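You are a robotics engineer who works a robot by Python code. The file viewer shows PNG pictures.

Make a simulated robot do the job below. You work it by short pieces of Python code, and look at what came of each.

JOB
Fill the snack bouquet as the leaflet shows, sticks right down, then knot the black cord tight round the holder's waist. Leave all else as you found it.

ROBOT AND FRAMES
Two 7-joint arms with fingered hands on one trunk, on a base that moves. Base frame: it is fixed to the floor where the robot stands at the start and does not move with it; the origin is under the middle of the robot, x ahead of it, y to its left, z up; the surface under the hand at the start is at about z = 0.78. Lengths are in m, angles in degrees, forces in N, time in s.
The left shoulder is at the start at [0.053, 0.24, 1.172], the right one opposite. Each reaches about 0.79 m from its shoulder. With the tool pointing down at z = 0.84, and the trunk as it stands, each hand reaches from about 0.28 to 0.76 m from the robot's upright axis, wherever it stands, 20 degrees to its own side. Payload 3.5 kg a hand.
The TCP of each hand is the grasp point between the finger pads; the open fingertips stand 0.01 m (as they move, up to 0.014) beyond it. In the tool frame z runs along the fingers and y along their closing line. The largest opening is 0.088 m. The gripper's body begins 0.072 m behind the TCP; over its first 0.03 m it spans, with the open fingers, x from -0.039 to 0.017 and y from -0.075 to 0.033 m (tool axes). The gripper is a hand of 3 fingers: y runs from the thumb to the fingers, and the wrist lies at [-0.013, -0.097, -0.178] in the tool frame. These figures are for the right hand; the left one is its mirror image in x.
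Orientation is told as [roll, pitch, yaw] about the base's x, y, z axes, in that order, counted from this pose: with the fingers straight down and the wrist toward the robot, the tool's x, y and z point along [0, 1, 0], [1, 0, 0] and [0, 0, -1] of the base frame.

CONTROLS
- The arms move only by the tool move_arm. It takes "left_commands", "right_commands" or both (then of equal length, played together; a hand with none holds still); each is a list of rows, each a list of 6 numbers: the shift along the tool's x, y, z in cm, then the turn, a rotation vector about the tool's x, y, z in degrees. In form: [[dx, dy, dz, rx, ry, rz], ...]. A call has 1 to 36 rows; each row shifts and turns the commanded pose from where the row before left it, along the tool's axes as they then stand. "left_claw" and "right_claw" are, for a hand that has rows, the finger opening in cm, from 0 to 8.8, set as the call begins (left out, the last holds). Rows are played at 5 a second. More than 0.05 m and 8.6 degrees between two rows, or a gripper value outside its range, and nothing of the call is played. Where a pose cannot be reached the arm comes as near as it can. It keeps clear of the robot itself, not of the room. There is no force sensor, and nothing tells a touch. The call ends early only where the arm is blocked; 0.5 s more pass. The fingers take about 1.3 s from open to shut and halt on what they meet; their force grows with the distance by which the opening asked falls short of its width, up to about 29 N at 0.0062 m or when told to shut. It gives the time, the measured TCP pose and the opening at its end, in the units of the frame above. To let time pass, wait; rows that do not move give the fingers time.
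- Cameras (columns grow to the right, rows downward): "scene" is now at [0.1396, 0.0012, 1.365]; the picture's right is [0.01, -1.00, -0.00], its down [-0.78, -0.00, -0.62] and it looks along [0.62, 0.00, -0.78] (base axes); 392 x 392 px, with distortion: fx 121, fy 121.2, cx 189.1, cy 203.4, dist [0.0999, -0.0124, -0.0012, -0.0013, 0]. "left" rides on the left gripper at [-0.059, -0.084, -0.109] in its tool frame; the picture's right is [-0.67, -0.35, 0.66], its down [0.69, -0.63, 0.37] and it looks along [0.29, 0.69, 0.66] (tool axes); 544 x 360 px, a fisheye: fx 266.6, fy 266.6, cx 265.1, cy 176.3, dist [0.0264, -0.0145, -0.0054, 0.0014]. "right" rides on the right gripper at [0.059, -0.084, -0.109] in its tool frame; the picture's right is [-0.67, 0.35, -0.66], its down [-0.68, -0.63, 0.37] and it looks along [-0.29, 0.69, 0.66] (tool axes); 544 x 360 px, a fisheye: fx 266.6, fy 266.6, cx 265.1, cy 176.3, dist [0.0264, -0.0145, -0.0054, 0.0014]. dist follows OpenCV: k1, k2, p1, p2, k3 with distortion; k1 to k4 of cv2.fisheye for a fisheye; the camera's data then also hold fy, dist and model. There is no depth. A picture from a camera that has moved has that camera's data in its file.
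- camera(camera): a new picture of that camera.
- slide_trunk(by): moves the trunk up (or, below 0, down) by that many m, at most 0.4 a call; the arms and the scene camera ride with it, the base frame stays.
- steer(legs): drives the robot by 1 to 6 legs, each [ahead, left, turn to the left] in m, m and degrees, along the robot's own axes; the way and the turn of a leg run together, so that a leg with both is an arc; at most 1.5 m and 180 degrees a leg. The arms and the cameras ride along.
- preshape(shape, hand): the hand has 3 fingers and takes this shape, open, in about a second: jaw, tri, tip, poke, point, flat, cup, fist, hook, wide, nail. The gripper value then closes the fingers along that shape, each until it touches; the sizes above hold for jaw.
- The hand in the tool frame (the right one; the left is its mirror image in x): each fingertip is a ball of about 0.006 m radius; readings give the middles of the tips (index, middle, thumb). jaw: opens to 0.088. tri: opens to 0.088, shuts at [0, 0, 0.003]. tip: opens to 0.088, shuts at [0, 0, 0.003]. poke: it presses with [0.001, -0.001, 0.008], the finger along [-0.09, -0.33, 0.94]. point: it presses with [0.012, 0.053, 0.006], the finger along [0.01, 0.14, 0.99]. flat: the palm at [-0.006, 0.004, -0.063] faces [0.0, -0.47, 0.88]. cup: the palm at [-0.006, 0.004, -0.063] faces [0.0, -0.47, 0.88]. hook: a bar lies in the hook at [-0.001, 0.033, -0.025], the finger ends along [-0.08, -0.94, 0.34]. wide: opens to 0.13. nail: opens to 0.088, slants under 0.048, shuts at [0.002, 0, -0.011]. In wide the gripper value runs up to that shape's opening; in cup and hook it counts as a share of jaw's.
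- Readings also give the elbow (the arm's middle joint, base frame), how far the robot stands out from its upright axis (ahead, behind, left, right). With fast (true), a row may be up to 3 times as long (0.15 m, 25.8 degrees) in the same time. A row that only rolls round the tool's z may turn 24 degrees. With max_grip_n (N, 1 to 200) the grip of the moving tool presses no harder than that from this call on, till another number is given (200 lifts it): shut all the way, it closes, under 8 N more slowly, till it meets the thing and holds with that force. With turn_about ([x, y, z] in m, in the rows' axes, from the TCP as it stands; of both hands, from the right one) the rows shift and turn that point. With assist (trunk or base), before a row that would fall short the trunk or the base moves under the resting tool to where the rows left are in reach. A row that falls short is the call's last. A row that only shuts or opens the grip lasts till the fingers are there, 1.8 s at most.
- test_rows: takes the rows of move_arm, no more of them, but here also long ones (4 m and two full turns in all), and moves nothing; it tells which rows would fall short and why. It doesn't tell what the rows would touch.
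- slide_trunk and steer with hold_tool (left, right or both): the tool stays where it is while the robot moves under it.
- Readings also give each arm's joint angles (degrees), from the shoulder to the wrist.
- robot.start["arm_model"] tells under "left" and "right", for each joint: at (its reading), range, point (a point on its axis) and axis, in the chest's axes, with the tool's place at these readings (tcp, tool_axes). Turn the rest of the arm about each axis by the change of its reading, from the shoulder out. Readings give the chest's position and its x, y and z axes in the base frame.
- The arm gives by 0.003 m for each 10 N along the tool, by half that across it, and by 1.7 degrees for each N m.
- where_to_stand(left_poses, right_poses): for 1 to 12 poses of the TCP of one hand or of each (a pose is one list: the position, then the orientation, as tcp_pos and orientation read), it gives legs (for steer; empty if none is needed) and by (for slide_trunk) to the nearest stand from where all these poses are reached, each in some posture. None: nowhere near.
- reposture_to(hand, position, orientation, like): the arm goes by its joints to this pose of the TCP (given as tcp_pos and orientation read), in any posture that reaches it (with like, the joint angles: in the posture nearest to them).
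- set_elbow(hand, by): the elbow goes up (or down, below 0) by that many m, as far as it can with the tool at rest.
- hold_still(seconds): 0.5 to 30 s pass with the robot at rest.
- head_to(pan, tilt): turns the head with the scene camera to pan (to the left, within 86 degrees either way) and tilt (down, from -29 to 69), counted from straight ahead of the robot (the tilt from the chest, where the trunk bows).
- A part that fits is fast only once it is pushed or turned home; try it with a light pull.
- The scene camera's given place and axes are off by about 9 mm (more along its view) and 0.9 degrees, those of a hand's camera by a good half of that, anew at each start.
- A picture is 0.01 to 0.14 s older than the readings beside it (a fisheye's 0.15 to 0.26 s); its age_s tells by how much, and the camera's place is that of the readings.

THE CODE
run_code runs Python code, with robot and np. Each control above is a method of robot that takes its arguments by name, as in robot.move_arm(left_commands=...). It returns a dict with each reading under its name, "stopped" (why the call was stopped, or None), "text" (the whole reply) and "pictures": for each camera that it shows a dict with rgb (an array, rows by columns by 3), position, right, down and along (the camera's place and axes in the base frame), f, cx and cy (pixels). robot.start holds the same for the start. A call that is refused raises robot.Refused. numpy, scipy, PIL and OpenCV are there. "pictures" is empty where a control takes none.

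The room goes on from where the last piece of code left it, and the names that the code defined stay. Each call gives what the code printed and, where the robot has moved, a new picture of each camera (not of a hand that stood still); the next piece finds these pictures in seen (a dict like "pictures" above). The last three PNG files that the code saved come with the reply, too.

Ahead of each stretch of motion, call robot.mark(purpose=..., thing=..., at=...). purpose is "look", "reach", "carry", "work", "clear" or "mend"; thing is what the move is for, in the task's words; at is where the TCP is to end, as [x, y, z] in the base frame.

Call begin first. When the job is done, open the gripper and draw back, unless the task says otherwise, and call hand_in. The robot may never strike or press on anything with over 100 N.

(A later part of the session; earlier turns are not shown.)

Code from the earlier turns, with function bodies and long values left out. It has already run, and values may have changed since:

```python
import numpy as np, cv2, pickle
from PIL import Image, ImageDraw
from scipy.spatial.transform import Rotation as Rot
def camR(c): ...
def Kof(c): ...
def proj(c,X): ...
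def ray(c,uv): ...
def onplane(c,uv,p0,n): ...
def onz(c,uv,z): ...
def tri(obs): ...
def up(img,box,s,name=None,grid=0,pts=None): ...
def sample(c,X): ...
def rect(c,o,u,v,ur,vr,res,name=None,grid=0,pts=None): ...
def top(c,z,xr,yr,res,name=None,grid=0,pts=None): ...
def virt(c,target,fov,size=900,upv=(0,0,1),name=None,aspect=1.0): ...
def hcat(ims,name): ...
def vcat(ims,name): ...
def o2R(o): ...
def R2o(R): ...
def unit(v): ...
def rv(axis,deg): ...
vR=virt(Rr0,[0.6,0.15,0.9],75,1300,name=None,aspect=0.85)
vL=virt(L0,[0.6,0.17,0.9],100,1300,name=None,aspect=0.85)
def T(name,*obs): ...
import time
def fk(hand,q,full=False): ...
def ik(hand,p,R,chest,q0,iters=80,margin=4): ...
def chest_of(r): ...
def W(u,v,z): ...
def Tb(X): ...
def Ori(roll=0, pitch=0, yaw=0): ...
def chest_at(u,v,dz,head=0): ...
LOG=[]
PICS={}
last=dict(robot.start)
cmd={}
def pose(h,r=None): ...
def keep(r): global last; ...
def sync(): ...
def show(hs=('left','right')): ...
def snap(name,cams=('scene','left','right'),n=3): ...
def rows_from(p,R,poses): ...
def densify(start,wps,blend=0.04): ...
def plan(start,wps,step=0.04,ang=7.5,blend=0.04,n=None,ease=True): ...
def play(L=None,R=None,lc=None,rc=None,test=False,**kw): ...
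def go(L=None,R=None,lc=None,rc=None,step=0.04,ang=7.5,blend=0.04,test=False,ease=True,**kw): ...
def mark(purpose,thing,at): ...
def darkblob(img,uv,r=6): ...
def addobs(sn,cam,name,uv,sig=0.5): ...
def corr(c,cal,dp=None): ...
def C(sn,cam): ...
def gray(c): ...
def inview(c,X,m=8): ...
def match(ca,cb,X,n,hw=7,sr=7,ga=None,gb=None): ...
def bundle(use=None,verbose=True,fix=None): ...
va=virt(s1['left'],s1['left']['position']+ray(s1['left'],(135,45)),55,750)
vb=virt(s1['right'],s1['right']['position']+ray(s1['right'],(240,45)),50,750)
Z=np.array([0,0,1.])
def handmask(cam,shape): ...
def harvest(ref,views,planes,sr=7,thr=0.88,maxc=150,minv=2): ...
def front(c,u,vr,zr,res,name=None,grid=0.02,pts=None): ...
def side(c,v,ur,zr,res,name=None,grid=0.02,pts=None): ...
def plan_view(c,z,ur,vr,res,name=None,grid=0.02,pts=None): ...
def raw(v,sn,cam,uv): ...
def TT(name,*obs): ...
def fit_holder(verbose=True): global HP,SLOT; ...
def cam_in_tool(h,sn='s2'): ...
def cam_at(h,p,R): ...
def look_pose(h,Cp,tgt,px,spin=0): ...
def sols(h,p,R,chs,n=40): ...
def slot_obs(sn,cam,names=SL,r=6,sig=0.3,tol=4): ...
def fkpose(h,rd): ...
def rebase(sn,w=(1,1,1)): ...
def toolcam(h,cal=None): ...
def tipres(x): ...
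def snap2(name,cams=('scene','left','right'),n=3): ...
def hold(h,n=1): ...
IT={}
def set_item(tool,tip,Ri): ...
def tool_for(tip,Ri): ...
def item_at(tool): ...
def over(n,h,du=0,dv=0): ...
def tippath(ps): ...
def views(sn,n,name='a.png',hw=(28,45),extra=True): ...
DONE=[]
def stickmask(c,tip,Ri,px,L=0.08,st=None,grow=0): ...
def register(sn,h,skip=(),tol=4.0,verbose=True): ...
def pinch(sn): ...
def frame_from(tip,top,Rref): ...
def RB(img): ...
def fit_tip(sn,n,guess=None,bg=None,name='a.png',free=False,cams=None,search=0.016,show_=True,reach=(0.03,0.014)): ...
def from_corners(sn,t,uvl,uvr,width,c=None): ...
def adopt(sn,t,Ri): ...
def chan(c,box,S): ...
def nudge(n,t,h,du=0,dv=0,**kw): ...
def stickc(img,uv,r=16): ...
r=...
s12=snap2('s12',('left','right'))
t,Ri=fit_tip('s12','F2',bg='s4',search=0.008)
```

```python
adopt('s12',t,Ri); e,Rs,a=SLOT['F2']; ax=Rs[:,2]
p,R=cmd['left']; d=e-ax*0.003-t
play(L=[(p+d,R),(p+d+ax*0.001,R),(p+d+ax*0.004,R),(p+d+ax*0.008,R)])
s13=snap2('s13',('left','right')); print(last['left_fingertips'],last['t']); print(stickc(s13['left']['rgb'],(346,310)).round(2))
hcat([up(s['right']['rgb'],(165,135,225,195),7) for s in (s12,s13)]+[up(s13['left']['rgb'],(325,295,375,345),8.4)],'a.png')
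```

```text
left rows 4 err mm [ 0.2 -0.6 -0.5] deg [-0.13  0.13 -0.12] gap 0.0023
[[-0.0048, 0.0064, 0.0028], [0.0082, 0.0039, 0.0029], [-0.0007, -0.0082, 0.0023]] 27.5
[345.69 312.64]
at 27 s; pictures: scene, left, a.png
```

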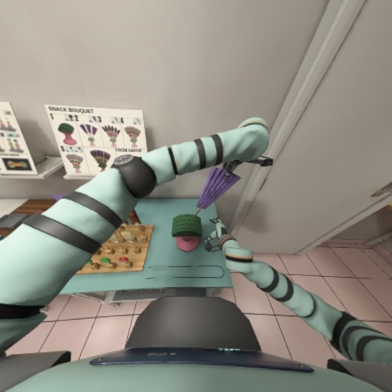

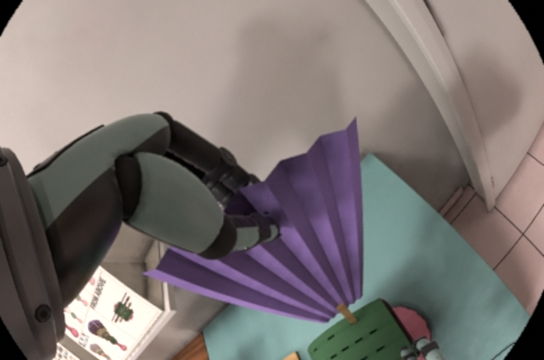

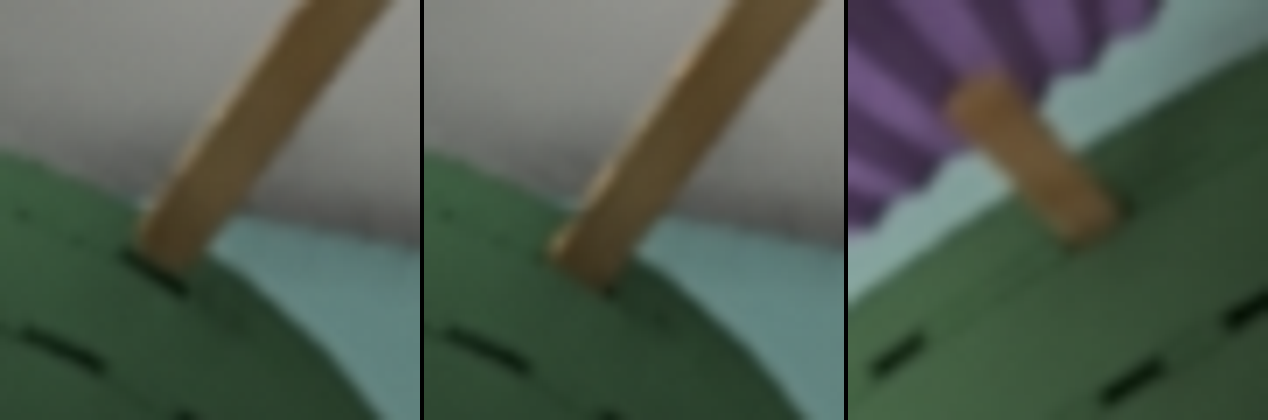

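```python
def shift(a,b,uv,hw=10,sr=14):
    ga=gray(a); gb=gray(b); x,y=int(uv[0]),int(uv[1])
    t_=ga[y-hw:y+hw+1,x-hw:x+hw+1]; w=cv2.getRectSubPix(gb,(2*(hw+sr)+1,)*2,(float(x),float(y)))
    m=cv2.matchTemplate(w,t_,cv2.TM_CCOEFF_NORMED); j,i=np.unravel_index(np.argmax(m),m.shape)
    if i in(0,2*sr) or j in (0,2*sr): return np.array([i-sr,j-sr,m[j,i]],float)
    dx=(m[j,i-1]-m[j,i+1])/(2*(m[j,i-1]-2*m[j,i]+m[j,i+1])); dy=(m[j-1,i]-m[j+1,i])/(2*(m[j-1,i]-2*m[j,i]+m[j+1,i]))
    return np.array([i-sr+dx,j-sr+dy,m[j,i]])
mark('work','right fan, stick right down',cmd['left'][0]+ax*0.03)
depth=0.005; k=0
for dd in (0.02,0.005,0.005,0.005,0.005):
    p,R=cmd['left']; play(L=[(p+ax*dd*f,R) for f in ((0.25,0.5,0.75,1) if dd>0.01 else (1,))]); depth+=dd; k+=1
    s=snap2('s14_%d'%k,('left','right'),n=2)
    sh=shift(s13['left'],s['left'],(322,140)); hs=shift(s13['right'],s['right'],(118,246))
    print('depth',round(depth,3),'slip px',sh.round(2),'holder px',hs.round(2),last['left_fingertips'])
    if np.hypot(*sh[:2])>2 or np.hypot(*hs[:2])>1.5: break
Image.fromarray(s['right']['rgb']).resize((1088,720),Image.BICUBIC).save('a.png')
```

```text
left rows 4 err mm [0.4 0.4 0.2] deg [-0.13  0.13 -0.12] gap 0.0023
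depth 0.025 slip px [0.19 0.21 1.  ] holder px [ 0.04 -0.03  0.87] [[-0.0048, 0.0064, 0.0028], [0.0082, 0.0039, 0.0029], [-0.0007, -0.0082, 0.0023]]
left rows 1 err mm [ 0.4 -0.7 -0.4] deg [-0.13  0.13 -0.12] gap 0.0023
depth 0.03 slip px [ 0.62 -0.12  0.99] holder px [ 0.11 -0.09  0.84] [[-0.0048, 0.0064, 0.0028], [0.0082, 0.0039, 0.0029], [-0.0007, -0.0082, 0.0023]]
left rows 1 err mm [ 0.8 -0.5 -0.7] deg [-0.13  0.13 -0.12] gap 0.0023
depth 0.035 slip px [0.43 0.46 0.99] holder px [ 0.04 -0.04  0.84] [[-0.0048, 0.0064, 0.0028], [0.0082, 0.0039, 0.0029], [-0.0007, -0.0082, 0.0023]]
left rows 1 err mm [ 0.  -2.  -0.3] deg [-0.13  0.13 -0.12] gap 0.0023
depth 0.04 slip px [-0.16  0.64  0.99] holder px [-0.02 -0.04  0.81] [[-0.0048, 0.0064, 0.0028], [0.0082, 0.0039, 0.0029], [-0.0007, -0.0082, 0.0023]]
left rows 1 err mm [-0.8 -3.2  3. ] deg [ 0.06  0.01 -0.1 ] gap 0.0021
depth 0.045 slip px [-0.35 -0.4   0.99] holder px [ 0.09 -0.18  0.76] [[-0.0049, 0.0042, 0.0031], [0.0082, 0.0039, 0.0029], [-0.0007, -0.0082, 0.0023]]
at 31 s; pictures: scene, left, a.png
```

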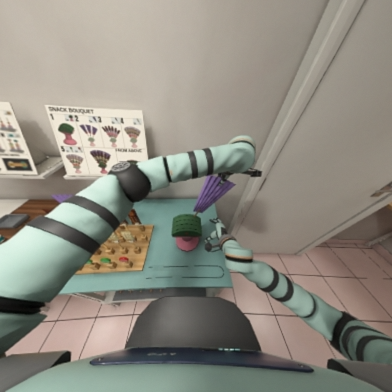

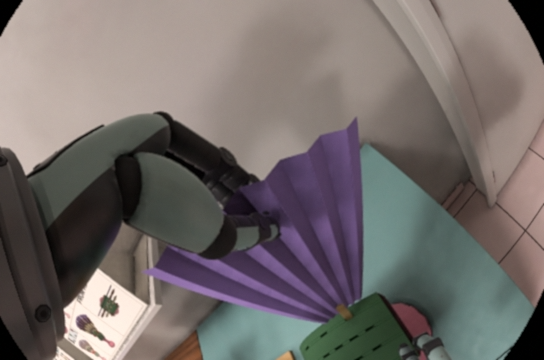

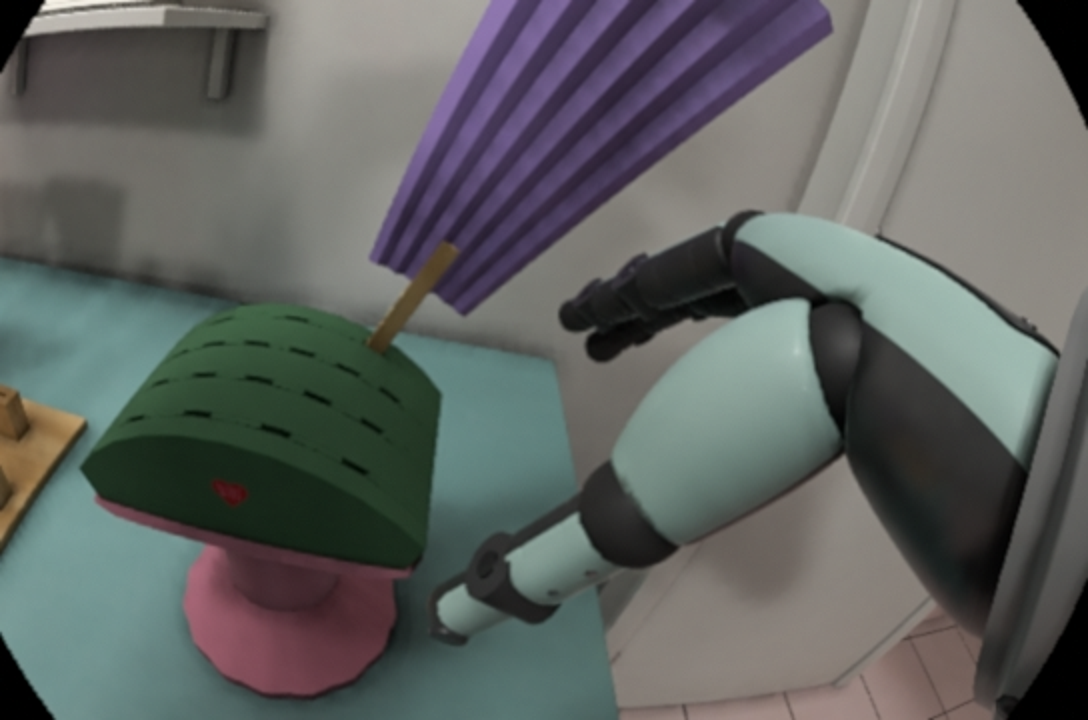

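```python
c=register('s14_5','right',skip=('F2',)); e,Rs,a=SLOT['F2']
def along_axis(c,uv,n,du=0): 
    e,Rs,a=SLOT[n]; return (onplane(c,uv,e+Rs[:,1]*du,Rs[:,1])-e)@Rs*1000
for sn in ('s12','s13','s14_1','s14_2','s14_3','s14_4','s14_5'):
    ref=PICS['s14_5']['right']; sh=shift(ref,PICS[sn]['right'],(224,124),hw=9,sr=40); print(sn,sh.round(2),along_axis(c,np.array([225.5,122])+sh[:2],'F2',-0.001).round(1))
```

```text
reg right 14 shift px [ 0.2 -0.3] rms 0.14
s12 [ 27.21 -37.04   0.94] [  -0.8   -1.  -114.6]
s13 [ 23.2  -30.52   0.93] [  -1.6   -1.  -107.6]
s14_1 [  9.17 -12.73   0.97] [ -1.4  -1.  -86.6]
s14_2 [  7.68 -10.79   0.94] [ -1.4  -1.  -84.2]
s14_3 [ 5.12 -6.82  0.97] [ -1.7  -1.  -79.7]
s14_4 [ 2.98 -3.69  0.93] [ -1.8  -1.  -76. ]
s14_5 [0.01 0.   1.  ] [ -1.7  -1.  -71.4]
at 31 s; pictures: none, as the robot has not moved
```

```python
ref=PICS['s14_5']['right']; prev=-71.4
for k in range(6,10):
    p,R=cmd['left']; play(L=[(p+ax*0.003,R)])
    s=snap2('s14_%d'%k,('left','right'),n=2); sh=shift(ref,s['right'],(224,124),hw=9,sr=20); z=along_axis(c,np.array([225.5,122])+sh[:2],'F2',-0.001)
    sl=shift(s13['left'],s['left'],(322,140)); hs=shift(PICS['s14_5']['right'],s['right'],(118,246))
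    print(k,z.round(1),'slip',sl.round(2),'holder',hs.round(2),last['left_fingertips'])
    if z[2]-prev<1.2: break
    prev=z[2]
```

```text
left rows 1 err mm [-0.6 -3.3  3.7] deg [-0.25 -0.17 -0.13] gap 0.0029
6 [ -1.6  -1.  -71.3] slip [-0.11 -1.04  1.  ] holder [ 0.14 -0.19  0.91] [[-0.0049, 0.0042, 0.0031], [0.0078, 0.0037, 0.0018], [-0.0007, -0.0082, 0.0023]]
at 32 s; pictures: scene
```

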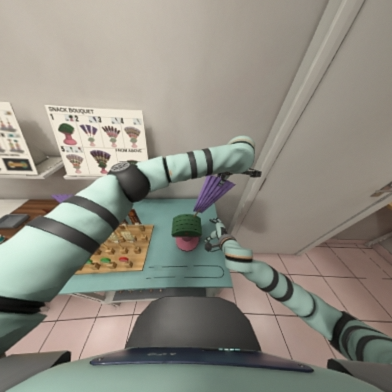

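```python
def raw(v,sn,cam,uv):
    c=dict(PICS[sn][cam]); c['position']=c['orig'][0]; c['right'],c['down'],c['along']=c['orig'][1].T; return proj(c,c['position']+ray(v,uv))
TT('fanM topleft',('s1','right',raw(vb,'s1','right',(857-754,613))),('s1','left',raw(va,'s1','left',(384,570))),('s2','left',(106,261)),('s4','left',(101,327)))
TT('fanM topright',('s0','right',raw(vR,'s0','right',(817,169))),('s1','right',raw(vb,'s1','right',(1076-754,613))),('s1','left',raw(va,'s1','left',(665,577))))
TT('fanL topright',('s1','right',raw(vb,'s1','right',(860-754,631))),('s1','left',raw(va,'s1','left',(400,578))),('s2','left',(107,268)))
TT('fanL topleft',('s0','left',raw(vL,'s0','left',(203,117))),('s2','left',(86,304)))
vcat([plan_view(C(sn,'left'),1.110,(0.04,0.13),(0.36,0.68),0.0003,grid=0.01) for sn in ('s4','s7')],'a.png')
```

```text
fanM topleft [0.0917 0.5275 1.1069] [array([-0.3, -0.5]), array([ 1.2, -1. ]), array([1.5, 0.2]), array([-2.9, -0.3])]
fanM topright [0.0957 0.3822 1.108 ] [array([-0.2,  0.5]), array([-0. , -0.6]), array([ 0.2, -0.3])]
fanL topright [0.0726 0.5187 1.1102] [array([-0.4, -0.5]), array([ 0.4, -0.6]), array([ 0.4, -0. ])]
fanL topleft [0.0722 0.6645 1.1083] [array([0.2, 0. ]), array([-0.1,  0. ])]
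at 32 s; pictures: a.png
```

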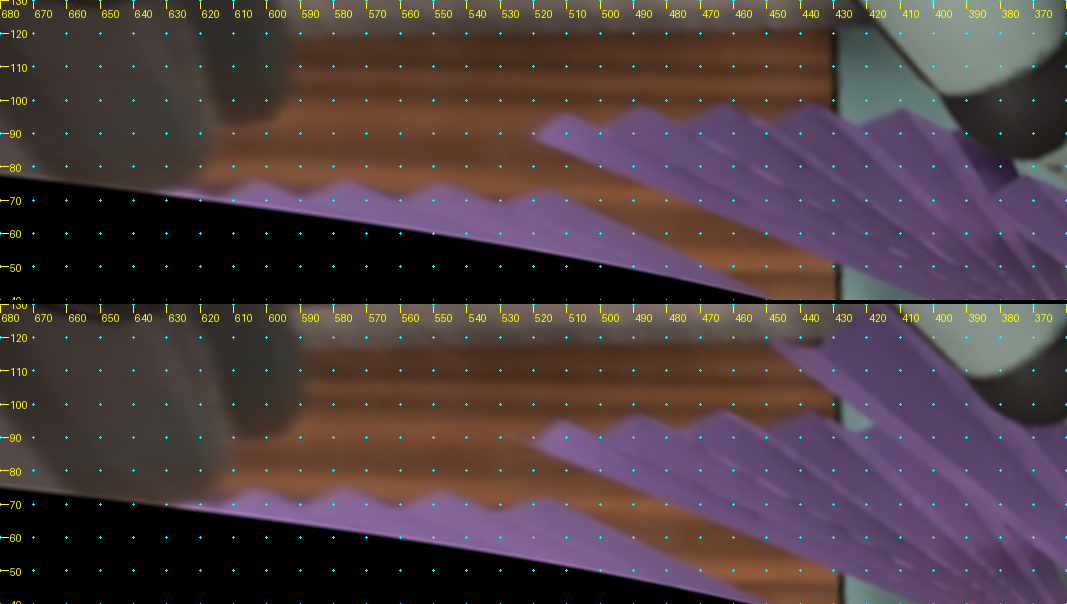

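```python
DONE.append('F2'); TY=0.9
mark('clear','right fan',cmd['left'][0]-ax*0.05)
p,R=cmd['left']
play(L=[(p-ax*0.005,R),(p-ax*0.005,R),(p-ax*0.015,R),(p-ax*0.035,R)],lc=3.6)
g=(W(0.0915,0.456,1.094),Ori(0,0,TY))
mark('reach','middle fan',g[0])
go(L=[(p-ax*0.055+Z*0.02,R),(W(0.06,0.1,1.30),Ori(0,0,TY)),(g[0]+Z*0.08,g[1]),g],step=0.045,blend=0.05)
s=snap2('m0'); show(('left',))
hcat([up(s['left']['rgb'],(100,80,440,360),2,grid=20),up(s['right']['rgb'],(20,0,360,280),2)],'a.png')
```

```text
left rows 4 err mm [-1.5 -1.2 -1.8] deg [-0.14  0.12 -0.02] gap 0.0349
left rows 18 err mm [-1.1 -1.9 -0.4] deg [-0.3 -0.  -0. ] gap 0.0361
left uvz [0.0904 0.4541 1.0936] rpy(table) [-0.3  0.   0.9] gap 0.0361 q [41.7, 65.8, -31.1, 71.4, 86.2, -67.1, 27.6] elb [-0.29  0.47  1.26]
t 37.8 stopped None
at 38 s; pictures: scene, left, a.png
```

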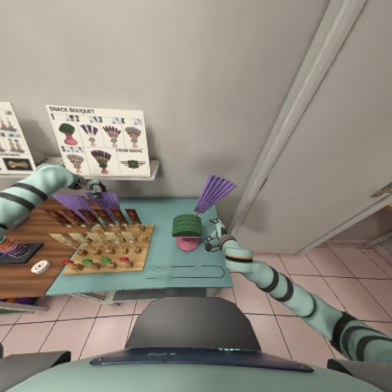

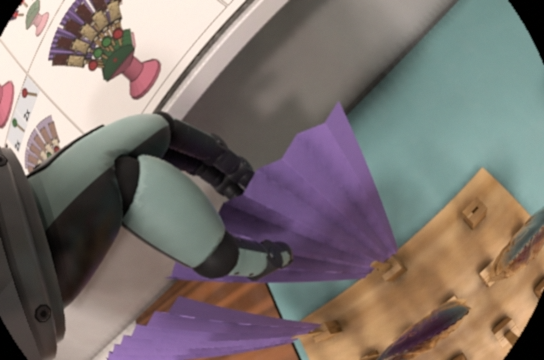

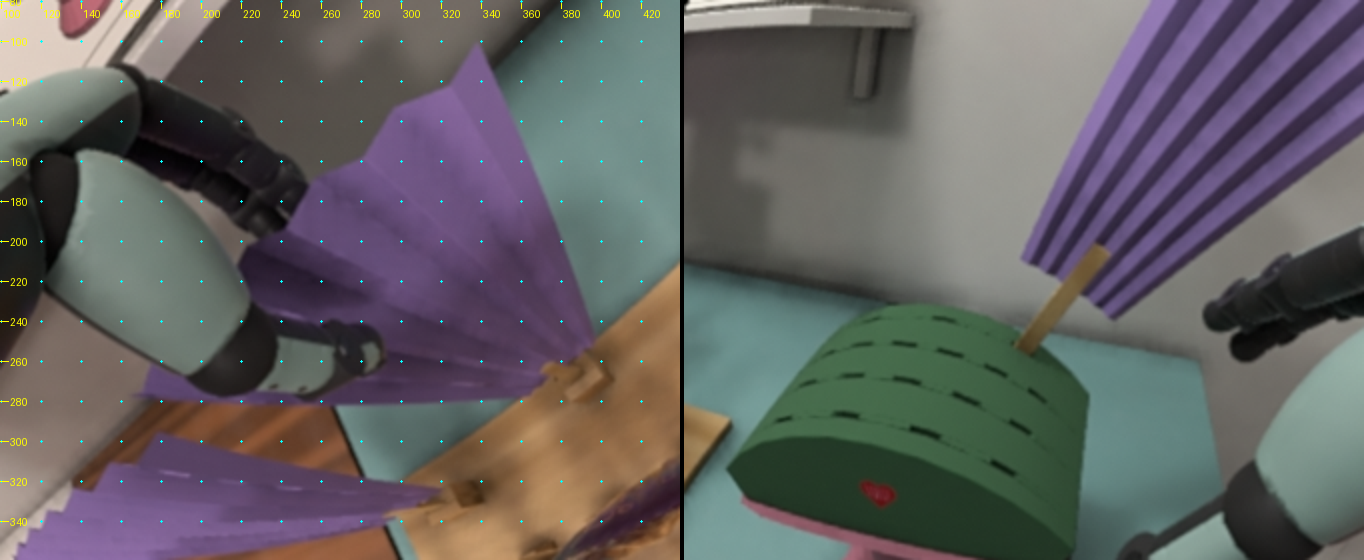

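```python
c=C('m0','left'); print('corners',Tb(onz(c,(338.5,101),1.108)),Tb(onz(c,(168,277),1.108)))
cr=register('m0','right'); sh=shift(ref,PICS['m0']['right'],(224,124),hw=9,sr=20); print('F2 stick top',along_axis(cr,np.array([225.5,122])+sh[:2],'F2',-0.001).round(1))
def grab(sn,force=14):
    play(L=hold('left'),lc=0,max_grip_n=force)
    s=snap2(sn,('left',),n=1); print('tips',last['left_fingertips']); return s
s=grab('m1')
cmd['left']=s['left']['tool']; p,R=cmd['left']
set_item(cmd['left'],W(0.090,0.456,0.794),Ori(0,0,TY))
n='F1'; mark('carry','middle fan',over(n,-0.04)[0])
up_=plan(cmd['left'],[(p+Z*0.05,R)],step=0.016,ease=False)
wps=[(p+Z*0.10,R),tool_for(W(0.085,0.25,1.02),Ori(0,0,TY)),tool_for(W(0.05,0.06,1.02),Ori(0,0,TY)),over(n,0.02)]
ps=[(p+Z*0.005,R)]+up_+plan(up_[-1],wps,step=0.035,blend=0.05); tippath(ps[::2]); play(L=ps,test=True)
```

```text
corners [0.0976 0.3813 1.108 ] [0.0926 0.5277 1.108 ]
  reg right 14 shift px [-0.8 -0.8] rms 0.18
F2 stick top [ -3.3  -1.  -72.2]
left rows 1 err mm [-1.2 -1.7 -0.9] deg [-0.3 -0.  -0. ] gap 0.0005
tips [[-0.0065, 0.004, 0.0038], [0.0089, 0.0055, 0.0034], [-0.0003, -0.0083, 0.0023]]
[[0.09  0.456 0.799 0.091 0.454 1.098]
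 [0.09  0.456 0.819 0.091 0.454 1.118]
 [0.09  0.456 0.844 0.091 0.454 1.143]
 [0.09  0.451 0.887 0.091 0.448 1.186]
 [0.089 0.399 0.929 0.09  0.396 1.228]
 [0.087 0.341 0.964 0.089 0.339 1.263]
 [0.086 0.284 0.999 0.087 0.281 1.298]
 [0.079 0.22  1.019 0.081 0.218 1.318]
 [0.067 0.154 1.02  0.069 0.151 1.319]
 [0.055 0.087 1.02  0.056 0.085 1.319]
 [0.045 0.027 1.01  0.046 0.024 1.309]]
TEST 22 every row is in reach
left fingertips at the last pose, as now bent (base frame): [[0.702, -0.279, 1.299], [0.701, -0.262, 1.299], [0.69, -0.273, 1.3]]
at 40 s; pictures: scene, left
```

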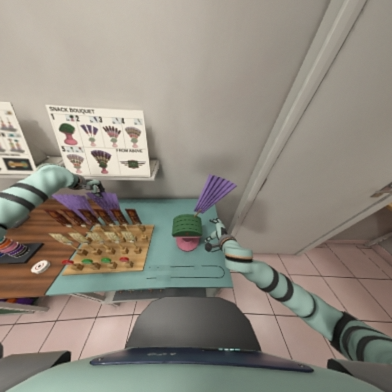

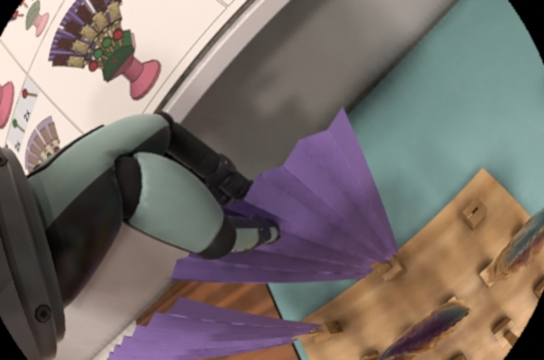

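```python
play(L=ps)
s=snap2('m2',('left','right')); print(last['left_fingertips'],last['t'])
t,Ri=fit_tip('m2',n,bg='m0',search=0.025)
```

```text
left rows 22 err mm [ 1.8 -3.9 -3.6] deg [-0.07  0.06  0.06] gap 0.0
[[-0.0056, 0.004, 0.004], [0.0089, 0.0055, 0.0034], [-0.0007, -0.0088, 0.0031]] 45.1
  reg left 16 shift px [ 0.1 -0.2] rms 0.11
  reg right 13 shift px [-1.1 -1. ] rms 0.32
  tip: left -4.9  back -20.4  above 16.2 mm | rot [ 4.1  0.2 -0. ] | len 300.9 rms [np.float64(0.06), np.float64(0.06)]
at 45 s; pictures: scene, left, a.png
```

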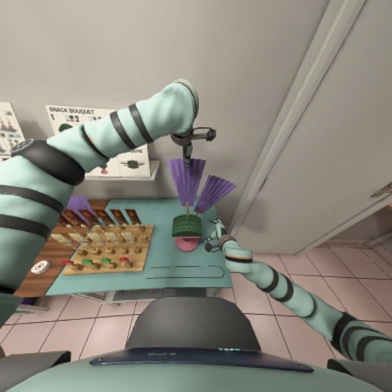

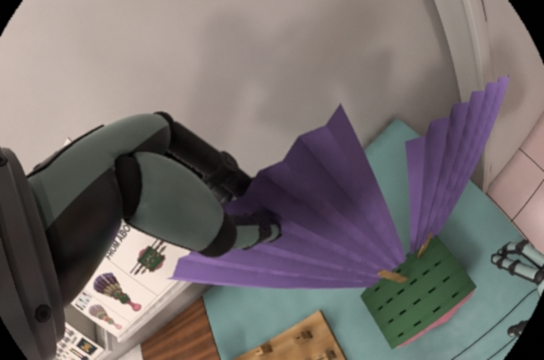

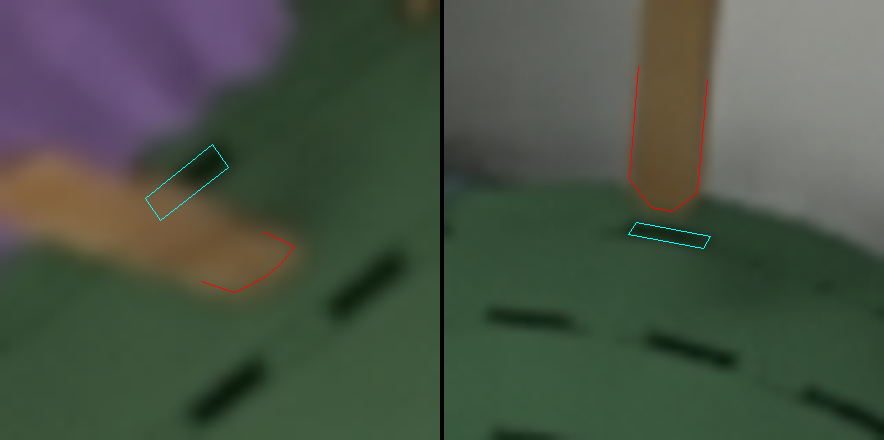

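```python
def align(sn,n,t,Ri,h,keep_err=0.7,step=0.006,ang=1.5,settle=1):
    tool=PICS[sn]['left']['tool']; set_item(tool,t,Ri)
    err=tool[0]-cmd['left'][0]
    cmd['left']=(tool[0]-keep_err*err,tool[1])
    ps=plan(cmd['left'],[over(n,h)],step=step,ang=ang); play(L=ps+[ps[-1]]*settle)
def meas(sn,n,bg,search=0.008,**kw):
    s=snap2(sn,('left','right')); return fit_tip(sn,n,bg=bg,search=search,**kw)
Rc=from_corners('m2',t,(166.5,278),(339,103),0.150,IT['cs']['left']); print(np.degrees(Rot.from_matrix(SLOT[n][1].T@Rc).as_rotvec()))
Ri=frame_from(t,pinch('m2'),Rc)
align('m2',n,t,Ri,0.007)
t,Ri=meas('m3',n,'m0',0.012)
```

```text
corners: len 314.7 pinch in item [-3.4 -4.7 13.9]
[ 5.0244 -0.4104  0.0475]
left rows 6 err mm [-0.2  0.4 -1.2] deg [ 0.14 -0.2   0.27] gap 0.0
  reg left 16 shift px [-0.5  0.4] rms 0.16
  reg right 13 shift px [-0.9 -0.7] rms 0.25
  tip: left 14.3  back 5.5  above 5.9 mm | rot [-1.   2.7 -0.3] | len 301.1 rms [np.float64(0.14), np.float64(0.08)]
at 47 s; pictures: scene, left, a.png
```

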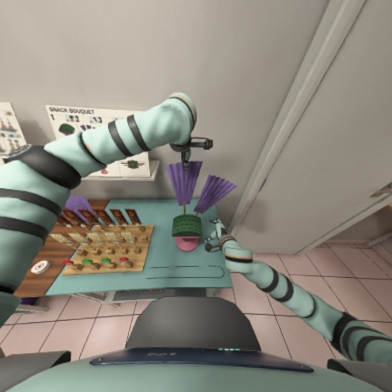

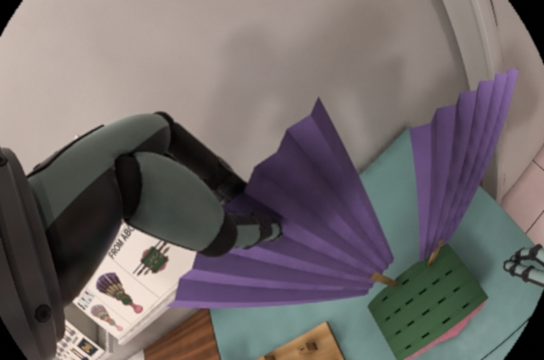

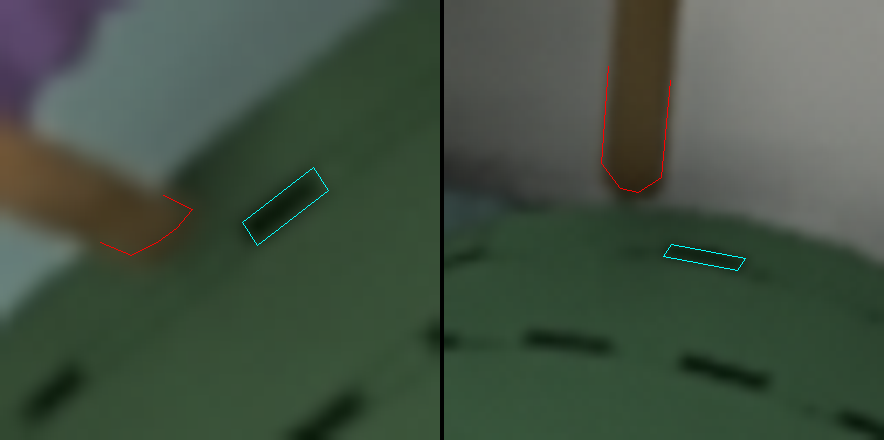

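```python
print(last['left_fingertips'],last['left_finger_gap'],last['t'])
hcat([up(PICS[sn]['left']['rgb'],(150,80,420,320),2.6,grid=20) for sn in ('m2','m3')],'a.png')
Rc=from_corners('m3',t,(168,304.5),(319.5,97),0.150,IT['cs']['left']); print(np.degrees(Rot.from_matrix(SLOT[n][1].T@Rc).as_rotvec()))
print(LOG[-1][:420])
```

```text
[[-0.0008, 0.0048, 0.0036], [0.0096, 0.003, 0.0019], [-0.0011, -0.0075, 0.0017]] 0.0 47.2
  corners: len 314.2 pinch in item [-2.5 -4.6 13.1]
[ -0.5885   1.9214 -16.3807]
t: 47.2
left_tcp_pos: [0.6973, -0.2673, 1.2929]
left_orientation: [-0.4, -4.3, 7.6]
left_finger_gap: 0.0
left_shape: jaw
left_fingertips: [[-0.0008, 0.0048, 0.0036], [0.0096, 0.003, 0.0019], [-0.0011, -0.0075, 0.0017]]
left_joint angles: [90.5, 36.7, -58.0, 94.4, 94.8, -115.3, 110.4]
left_elbow: [0.4707, -0.0189, 1.383]
right_tcp_pos: [0.5782, -0.386, 1.0437]
right_orientation: [34.0, -15.9, -13.6]
right_finger_gap:
at 47 s; pictures: a.png
```

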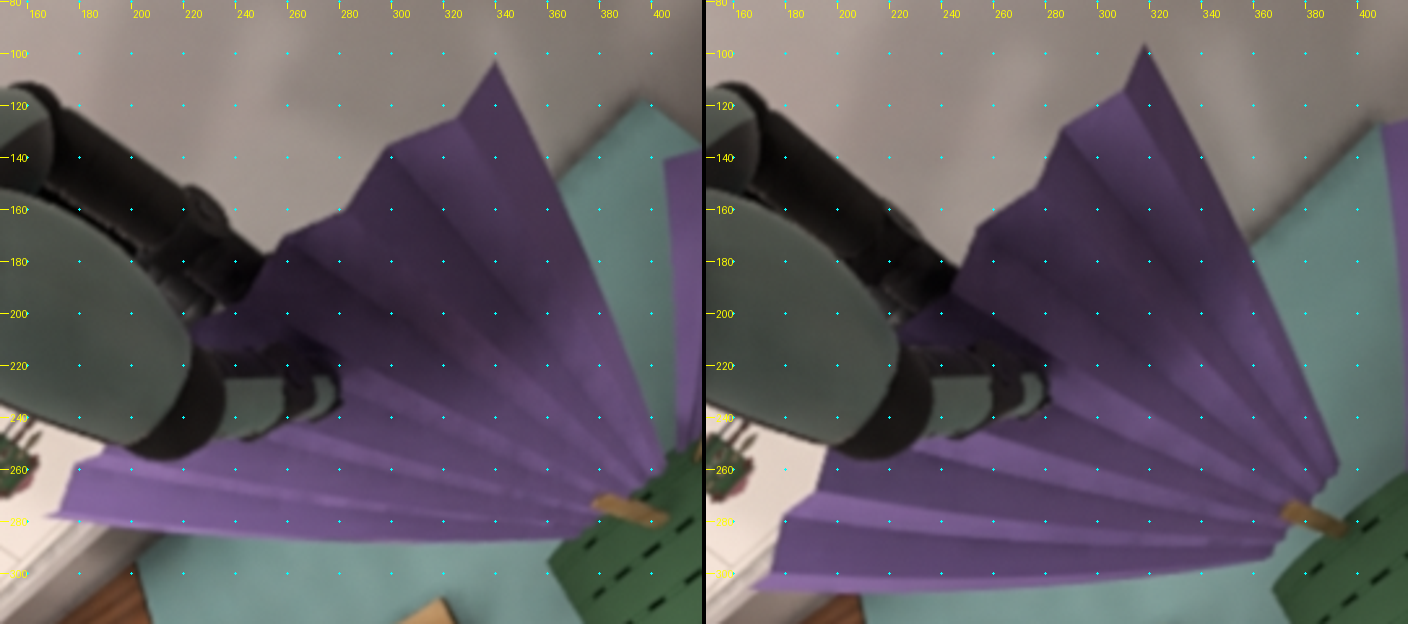

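```python
Ri=frame_from(t,pinch('m3'),Rc)
align('m3',n,t,Ri,0.007,keep_err=0.3,ang=4)
t,Ri=meas('m4',n,'m0',0.014); print(last['left_fingertips'],last['t'])
up(PICS['m4']['left']['rgb'],(150,80,420,320),2.6,'b.png',grid=20)
```

```text
left rows 7 err mm [-0.5  0.4 -1. ] deg [-0.18 -0.09 -0.02] gap 0.0
  reg left 16 shift px [0.2 0.2] rms 0.13
  reg right 14 shift px [-0.6 -0.6] rms 0.25
  tip: left 17.2  back -2.4  above 6.6 mm | rot [0.4 3.2 0. ] | len 300.9 rms [np.float64(0.09), np.float64(0.12)]
[[-0.0011, 0.0039, 0.0051], [0.0102, 0.0054, 0.0033], [0.0047, -0.0083, 0.0014]] 48.8
at 49 s; pictures: scene, left, a.png, b.png
```

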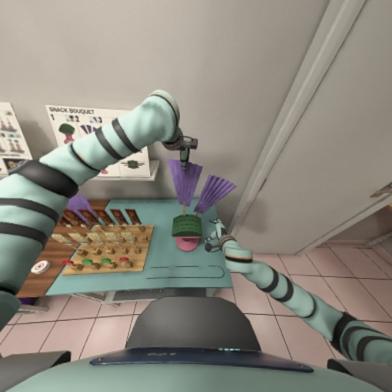

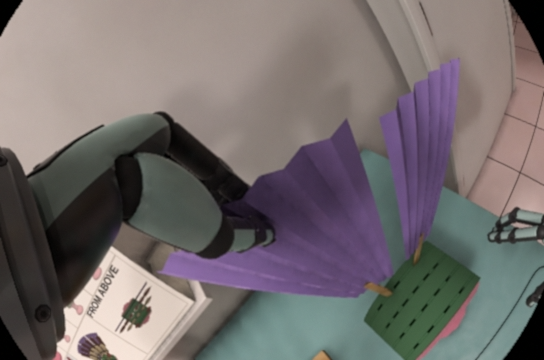

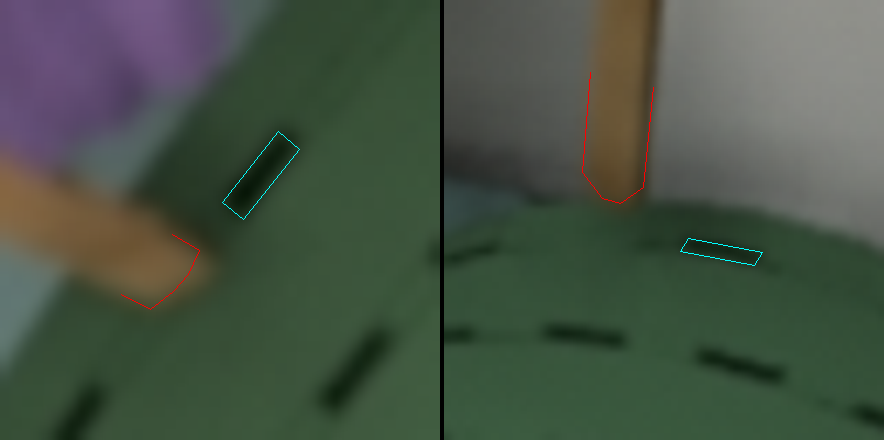

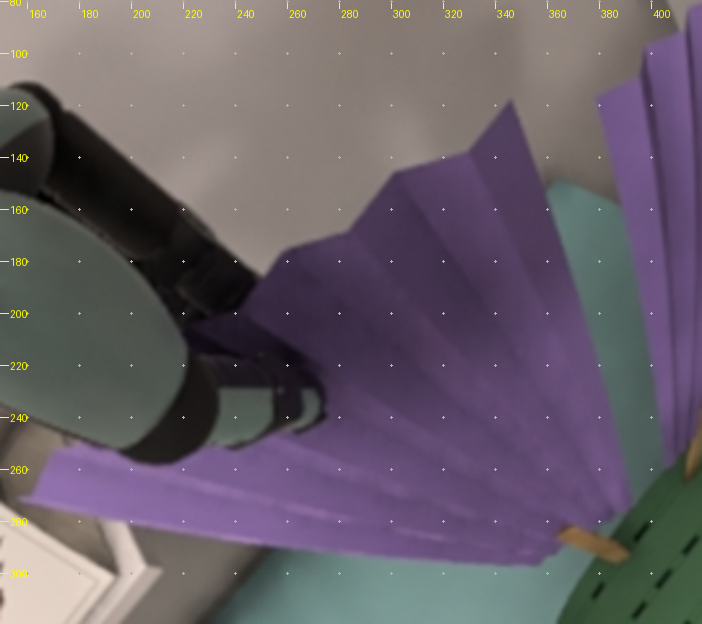

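```python
Rc=from_corners('m4',t,(156.5,270.5),(346.3,117.5),0.150,IT['cs']['left']); print(np.degrees(Rot.from_matrix(SLOT[n][1].T@Rc).as_rotvec()))
t,Ri=fit_tip('m4',n,bg='m0',search=0.03,show_=False)
Ri=frame_from(t,pinch('m4'),Rc)
tool=PICS['m4']['left']['tool']; set_item(tool,t,Ri); cmd['left']=tool
ps=plan(cmd['left'],[over(n,0.010)],step=0.006,ang=4); play(L=ps+[ps[-1]]*2,max_grip_n=6)
t,Ri=meas('m5',n,'m0',0.02); print(last['left_fingertips'],last['t'])
up(PICS['m5']['left']['rgb'],(150,80,420,320),2.6,'b.png',grid=20)
```

```text
corners: len 314.2 pinch in item [-6.8 -4.9 13.4]
[ 2.1011  1.9271 19.4897]
  reg left 16 shift px [0.2 0.2] rms 0.13
  reg right 14 shift px [-0.6 -0.6] rms 0.25
  tip: left 17.2  back -2.4  above 6.6 mm | rot [0.4 3.2 0. ] | len 300.9 rms [np.float64(0.09), np.float64(0.12)]
left rows 9 err mm [0.1 0.3 1.3] deg [ 0.07  0.2  -0.01] gap 0.0
  reg left 14 shift px [-0.8 -0.2] rms 0.09
  reg right 13 shift px [-0.6 -0.7] rms 0.24
  tip: left -9.3  back 12.3  above 10.8 mm | rot [-2.2 -1.9  0. ] | len 301.6 rms [np.float64(0.16), np.float64(0.07)]
[[-0.0036, 0.0048, 0.0039], [0.0092, 0.005, 0.0044], [0.0, -0.0091, 0.0031]] 50.7
at 51 s; pictures: scene, left, a.png, b.png
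```

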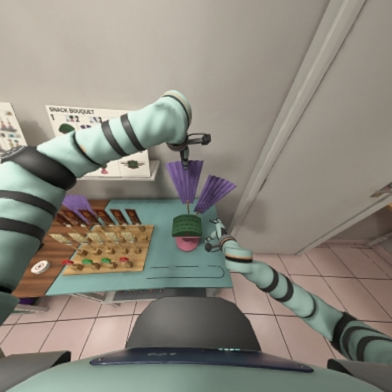

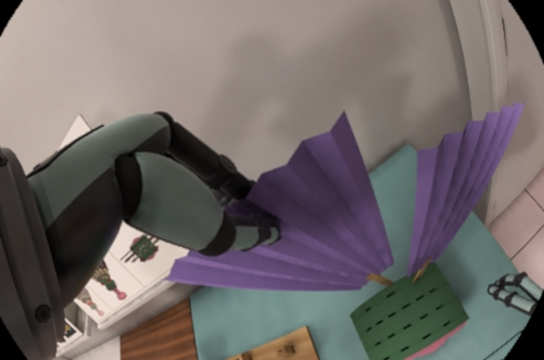

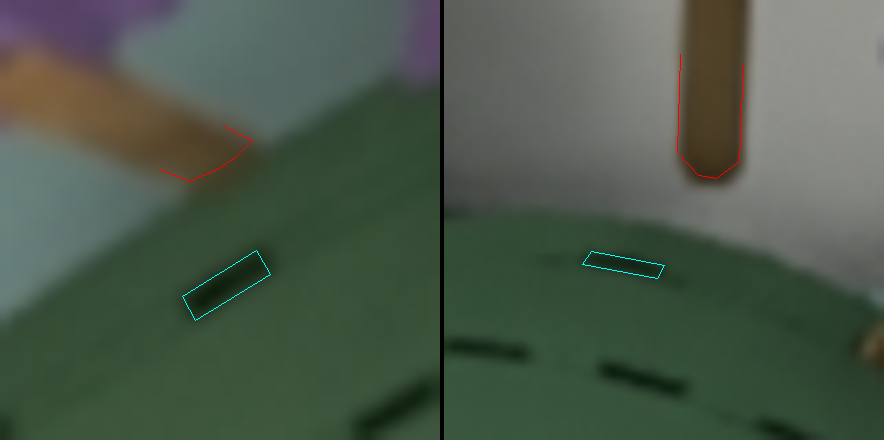

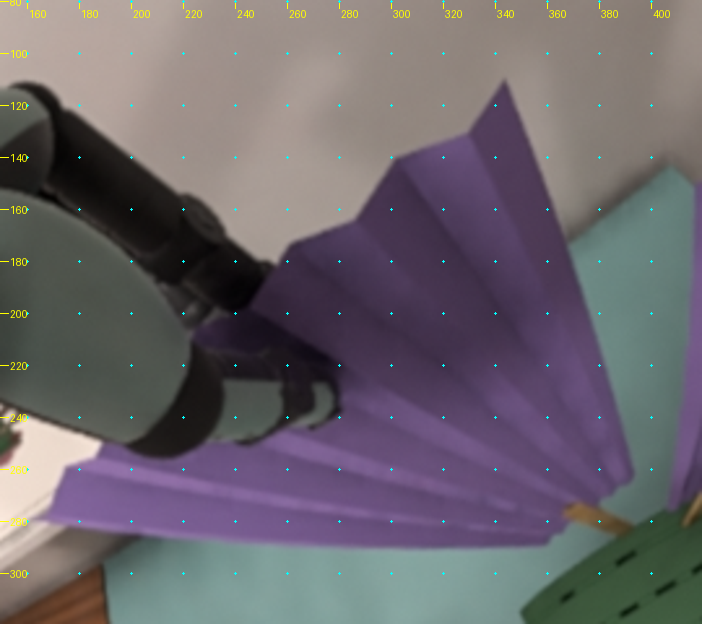

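```python
s7=open('lib7.py').read()
s7=s7.replace("    A['left']=np.maximum(A['left'],0)\n","    A0=A['left'].copy(); A['left']=np.maximum(A0,0)\n")
s7=s7.replace("            px=px[stickmask(c,t,Ri,px,L=L)>-3.2]; D[h]=(px,A[h][px[:,1],px[:,0]],B[h][px[:,1],px[:,0]])",
"""            sd=stickmask(c,t,Ri,px); sel=px[stickmask(c,t,Ri,px,L=L)>-3.2]
            if h=='left':
                ring=px[(sd<-3.2)&(sd>-6)]; ring=ring[A0[ring[:,1],ring[:,0]]<14]; w=np.exp(-((sel[:,None]-ring[None])**2).sum(2)/(2*2.0**2))+1e-12
                D[h]=(sel,A0[sel[:,1],sel[:,0]],w@A0[ring[:,1],ring[:,0]]/w.sum(1))
            else: D[h]=(sel,A[h][sel[:,1],sel[:,0]],B[h][sel[:,1],sel[:,0]])""")
s7=s7.replace("reach=(0.03,0.014)","reach=(0.018,0.012)").replace("np.clip(al@(a-base)/(al@al+1e-6),30,90)","np.clip(al@(a-base)/(al@al+1e-6),22,90)").replace("for it in range(2):\n        D=setup","for it in range(3):\n        D=setup").replace("sig=(1.0,0.95)","sig=(1.15,1.3)")
s7=s7.replace("DONE=[]; STK=dict(w=0.0098,t=0.002,ch=0.002)","STK=dict(w=0.010,t=0.002,ch=0.0035)")
open('lib7.py','w').write(s7); exec(s7)
t,Ri=fit_tip('m5',n,bg='m0',search=0.03)
Rc=from_corners('m5',t,(158.5,279),(343.7,109.5),0.150,IT['cs']['left']); print(np.degrees(Rot.from_matrix(SLOT[n][1].T@Rc).as_rotvec()))
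Ri=frame_from(t,pinch('m5'),Rc)
align('m5',n,t,Ri,0.005,keep_err=0.3,ang=4)
t,Ri=meas('m6',n,'m0',0.014); print(last['left_fingertips'],last['t'])
```

```text
reg left 14 shift px [-0.8 -0.2] rms 0.09
  reg right 13 shift px [-0.6 -0.7] rms 0.24
  tip: left -9.6  back 11.5  above 11.4 mm | rot [-2.1 -1.9  0. ] | len 301.0 rms [np.float64(0.08), np.float64(0.06)]
  corners: len 315.6 pinch in item [-4.5 -2.7 14.7]
[-1.5206 -2.865  -3.3103]
left rows 4 err mm [-0.3 -0.7 -0.1] deg [-0.05  0.09  0.06] gap 0.0
  reg left 15 shift px [0.3 0.8] rms 0.12
  reg right 14 shift px [-0.6 -0.7] rms 0.24
  tip: left -0.1  back 2.2  above 3.0 mm | rot [-0.5  0.2 -0. ] | len 302.3 rms [np.float64(0.11), np.float64(0.07)]
[[-0.0036, 0.0048, 0.0039], [0.0092, 0.005, 0.0044], [0.0, -0.0091, 0.0031]] 51.7
at 52 s; pictures: scene, left, a.png
```

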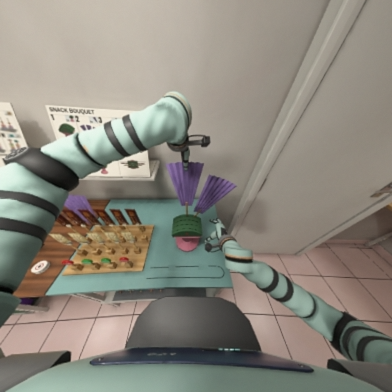

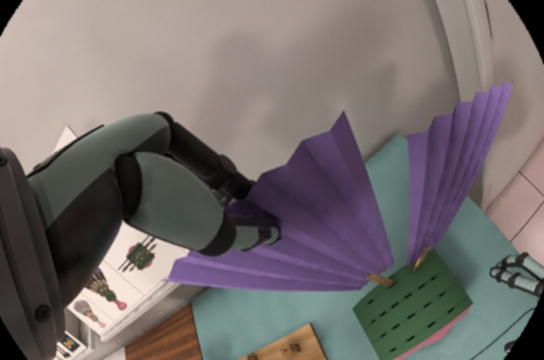

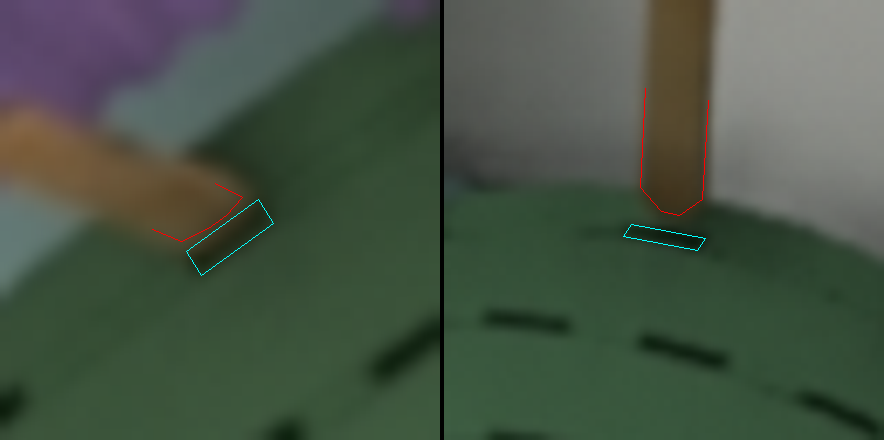

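```python
def chan2(c,t,Ri,w=14,S=12):
    uv=proj(c,t).round().astype(int); x0,y0=uv-w; x1,y1=uv+w
    f=c['rgb'].astype(float); ims=[]
    for a in (f[...,0]-f[...,2],f[...,0]-f[...,1],np.log((f[...,0]+5)/(f[...,1]+5))):
        s=a[y0:y1,x0:x1]; s=(s-s.min())/(s.max()-s.min())*255
        im=Image.fromarray(s.astype(np.uint8)).resize((s.shape[1]*S,s.shape[0]*S),Image.NEAREST).convert('RGB'); dr=ImageDraw.Draw(im)
        w2=.005;ch=.0035
        for y in(-.001,.001):
            X=t+np.array([(-w2,y,-.02),(-w2,y,-ch),(-w2+.3*ch,y,-.3*ch),(-w2+ch,y,0),(w2-ch,y,0),(w2-.3*ch,y,-.3*ch),(w2,y,-ch),(w2,y,-.02)])@Ri.T
            dr.line([tuple(q) for q in (proj(c,X)-[x0-.5,y0-.5])*S],fill=(255,0,0))
        ims.append(im)
    return hcat(ims,None)
chan2(IT['cs']['left'],t,Ri).save('a.png')
c=IT['cs']['left']
for y in (-0.001,):
    zs=np.arange(-0.04,0.02,0.004); uv=proj(c,t+np.array([(0,y,z) for z in zs])@Ri.T).astype(np.float32)
    v=cv2.remap(c['rgb'].astype(np.float32),uv[:,0][None],uv[:,1][None],cv2.INTER_LINEAR)[0]
    print(np.c_[zs*1000,uv,v,v[:,0]-v[:,2],v[:,0]-v[:,1]].round(1))
```

```text
[[-40.  384.2 281.3  95.4  76.6  47.6  47.8  18.8]
 [-36.  384.9 281.6  92.9  74.8  45.8  47.1  18.1]
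 [-32.  385.6 281.9  90.2  72.8  43.8  46.4  17.4]
 [-28.  386.3 282.2  88.9  72.2  43.6  45.3  16.7]
 [-24.  386.9 282.5  88.1  72.1  44.1  44.   16. ]
 [-20.  387.6 282.8  86.3  71.5  44.1  42.2  14.8]
 [-16.  388.2 283.1  83.6  70.3  43.7  39.9  13.3]
 [-12.  388.8 283.4  79.6  67.8  42.1  37.5  11.8]
 [ -8.  389.4 283.7  74.7  63.9  39.9  34.8  10.8]
 [ -4.  390.  283.9  68.1  59.1  37.1  31.1   9.1]
 [ -0.  390.6 284.2  59.2  53.7  33.2  25.9   5.4]
 [  4.  391.2 284.5  50.   48.2  28.9  21.2   1.8]
 [  8.  391.8 284.7  41.5  43.6  25.1  16.4  -2.1]
 [ 12.  392.3 285.   36.2  42.6  24.6  11.6  -6.4]
 [ 16.  392.9 285.2  37.6  48.1  29.9   7.7 -10.5]]
at 52 s; pictures: a.png
```

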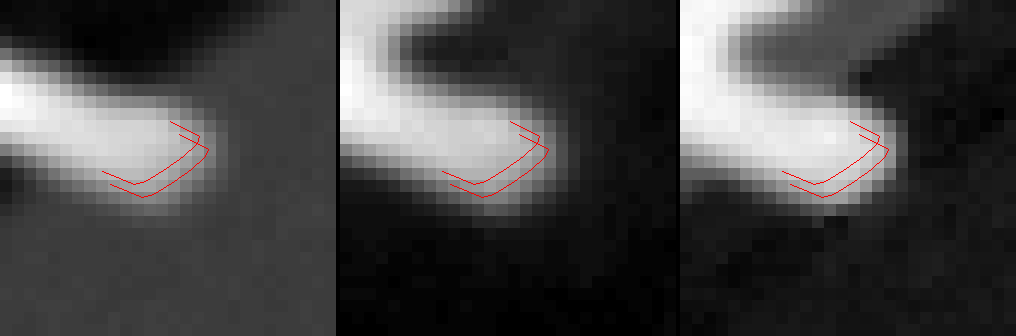

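```python
s7=open('lib7.py').read()
s7=s7.replace("sel=px[stickmask(c,t,Ri,px,L=L)>-3.2]","sel=px[stickmask(c,t,Ri,px,L=L)>-3.8]").replace("(sd<-3.2)&(sd>-6)","(sd<-4.2)&(sd>-7)").replace("sig=(1.15,1.3)","sig=(1.55,1.35)")
s7=s7.replace("            As=np.clip(al@(a-base)/(al@al+1e-6),22,90); out.append((a-base-As*al)/As)",
"""            u0=proj(cs[h],t); dr_=unit(proj(cs[h],t-Ri[:,2]*0.03)-u0); sp=(px-u0)@dr_/6
            M=np.stack([al,al*sp],1); As,Ag=np.linalg.solve(M.T@M+np.diag([1e-6,0.5]),M.T@(a-base)); As=np.clip(As,20,90); Ag=np.clip(Ag,-0.1*As,0.25*As)
            out.append((a-base-(As+Ag*sp)*al)/40)""")
s7=s7.replace("reach=(0.018,0.012)","reach=(0.03,0.012)")
open('lib7.py','w').write(s7); exec(s7)
for sn,nn,bg in (('m6','F1','m0'),):
    t,Ri=fit_tip(sn,nn,bg=bg,search=0.008,show_=False)
def feed(sn,n,t,Ri,depth=0.006,du=0):
    set_item(PICS[sn]['left']['tool'],t,Ri); e,Rs,a=SLOT[n]; ax=Rs[:,2]; p,R=cmd['left']
    d=e+Rs[:,1]*du-t; h=d@ax; lat=d-ax*h
    rows=[(p+lat+ax*max(0,h-0.004),R),(p+lat+ax*max(0,h-0.002),R),(p+lat+ax*(h+0.001),R),(p+lat+ax*(h+depth),R)]
    play(L=rows); IT['depth']=depth
def check(sn0,sn,n,name='a.png'):
    s=snap2(sn,('left','right'),n=2); ims=[]
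    for h,w in(('right',28),('left',20)):
        c=C(sn,h); uv=proj(c,SLOT[n][0]-SLOT[n][1][:,2]*0.006).round().astype(int); x0=int(np.clip(uv[0]-w,0,544-2*w)); y0=int(np.clip(uv[1]-w,0,360-2*w))
        ims.append(up(c['rgb'],(x0,y0,x0+2*w,y0+2*w),330/(2*w)))
    hcat(ims,name)
    c0=C(sn0,'left'); tip,Ri=item_at(c0['tool']); L=np.linalg.norm(IT['t'])
    print('slip px',[shift(PICS[sn0]['left'],s['left'],proj(c0,tip-Ri[:,2]*L*f+Ri[:,0]*x),hw=12,sr=8).round(1).tolist() for f,x in IT.get('probe',((1.04,-0.045),(0.33,0)))],last['left_fingertips'])
feed('m6',n,t,Ri)
check('m6','m7',n)
```

```text
reg left 15 shift px [0.3 0.8] rms 0.12
  reg right 14 shift px [-0.6 -0.7] rms 0.24
  tip: left -0.2  back 2.1  above 2.7 mm | rot [-0.5  0.2 -0. ] | len 302.6 rms [np.float64(0.1), np.float64(0.05)]
left rows 4 err mm [-0.3  0.   1.1] deg [-0.14 -0.21  0.15] gap 0.0005
slip px [[-6.0, -8.0, 1.0], [-7.0, -8.0, 0.4]] [[-0.0051, 0.0048, 0.0037], [0.0084, 0.0051, 0.0034], [-0.0017, -0.0091, 0.0019]]
at 53 s; pictures: scene, left, a.png
```

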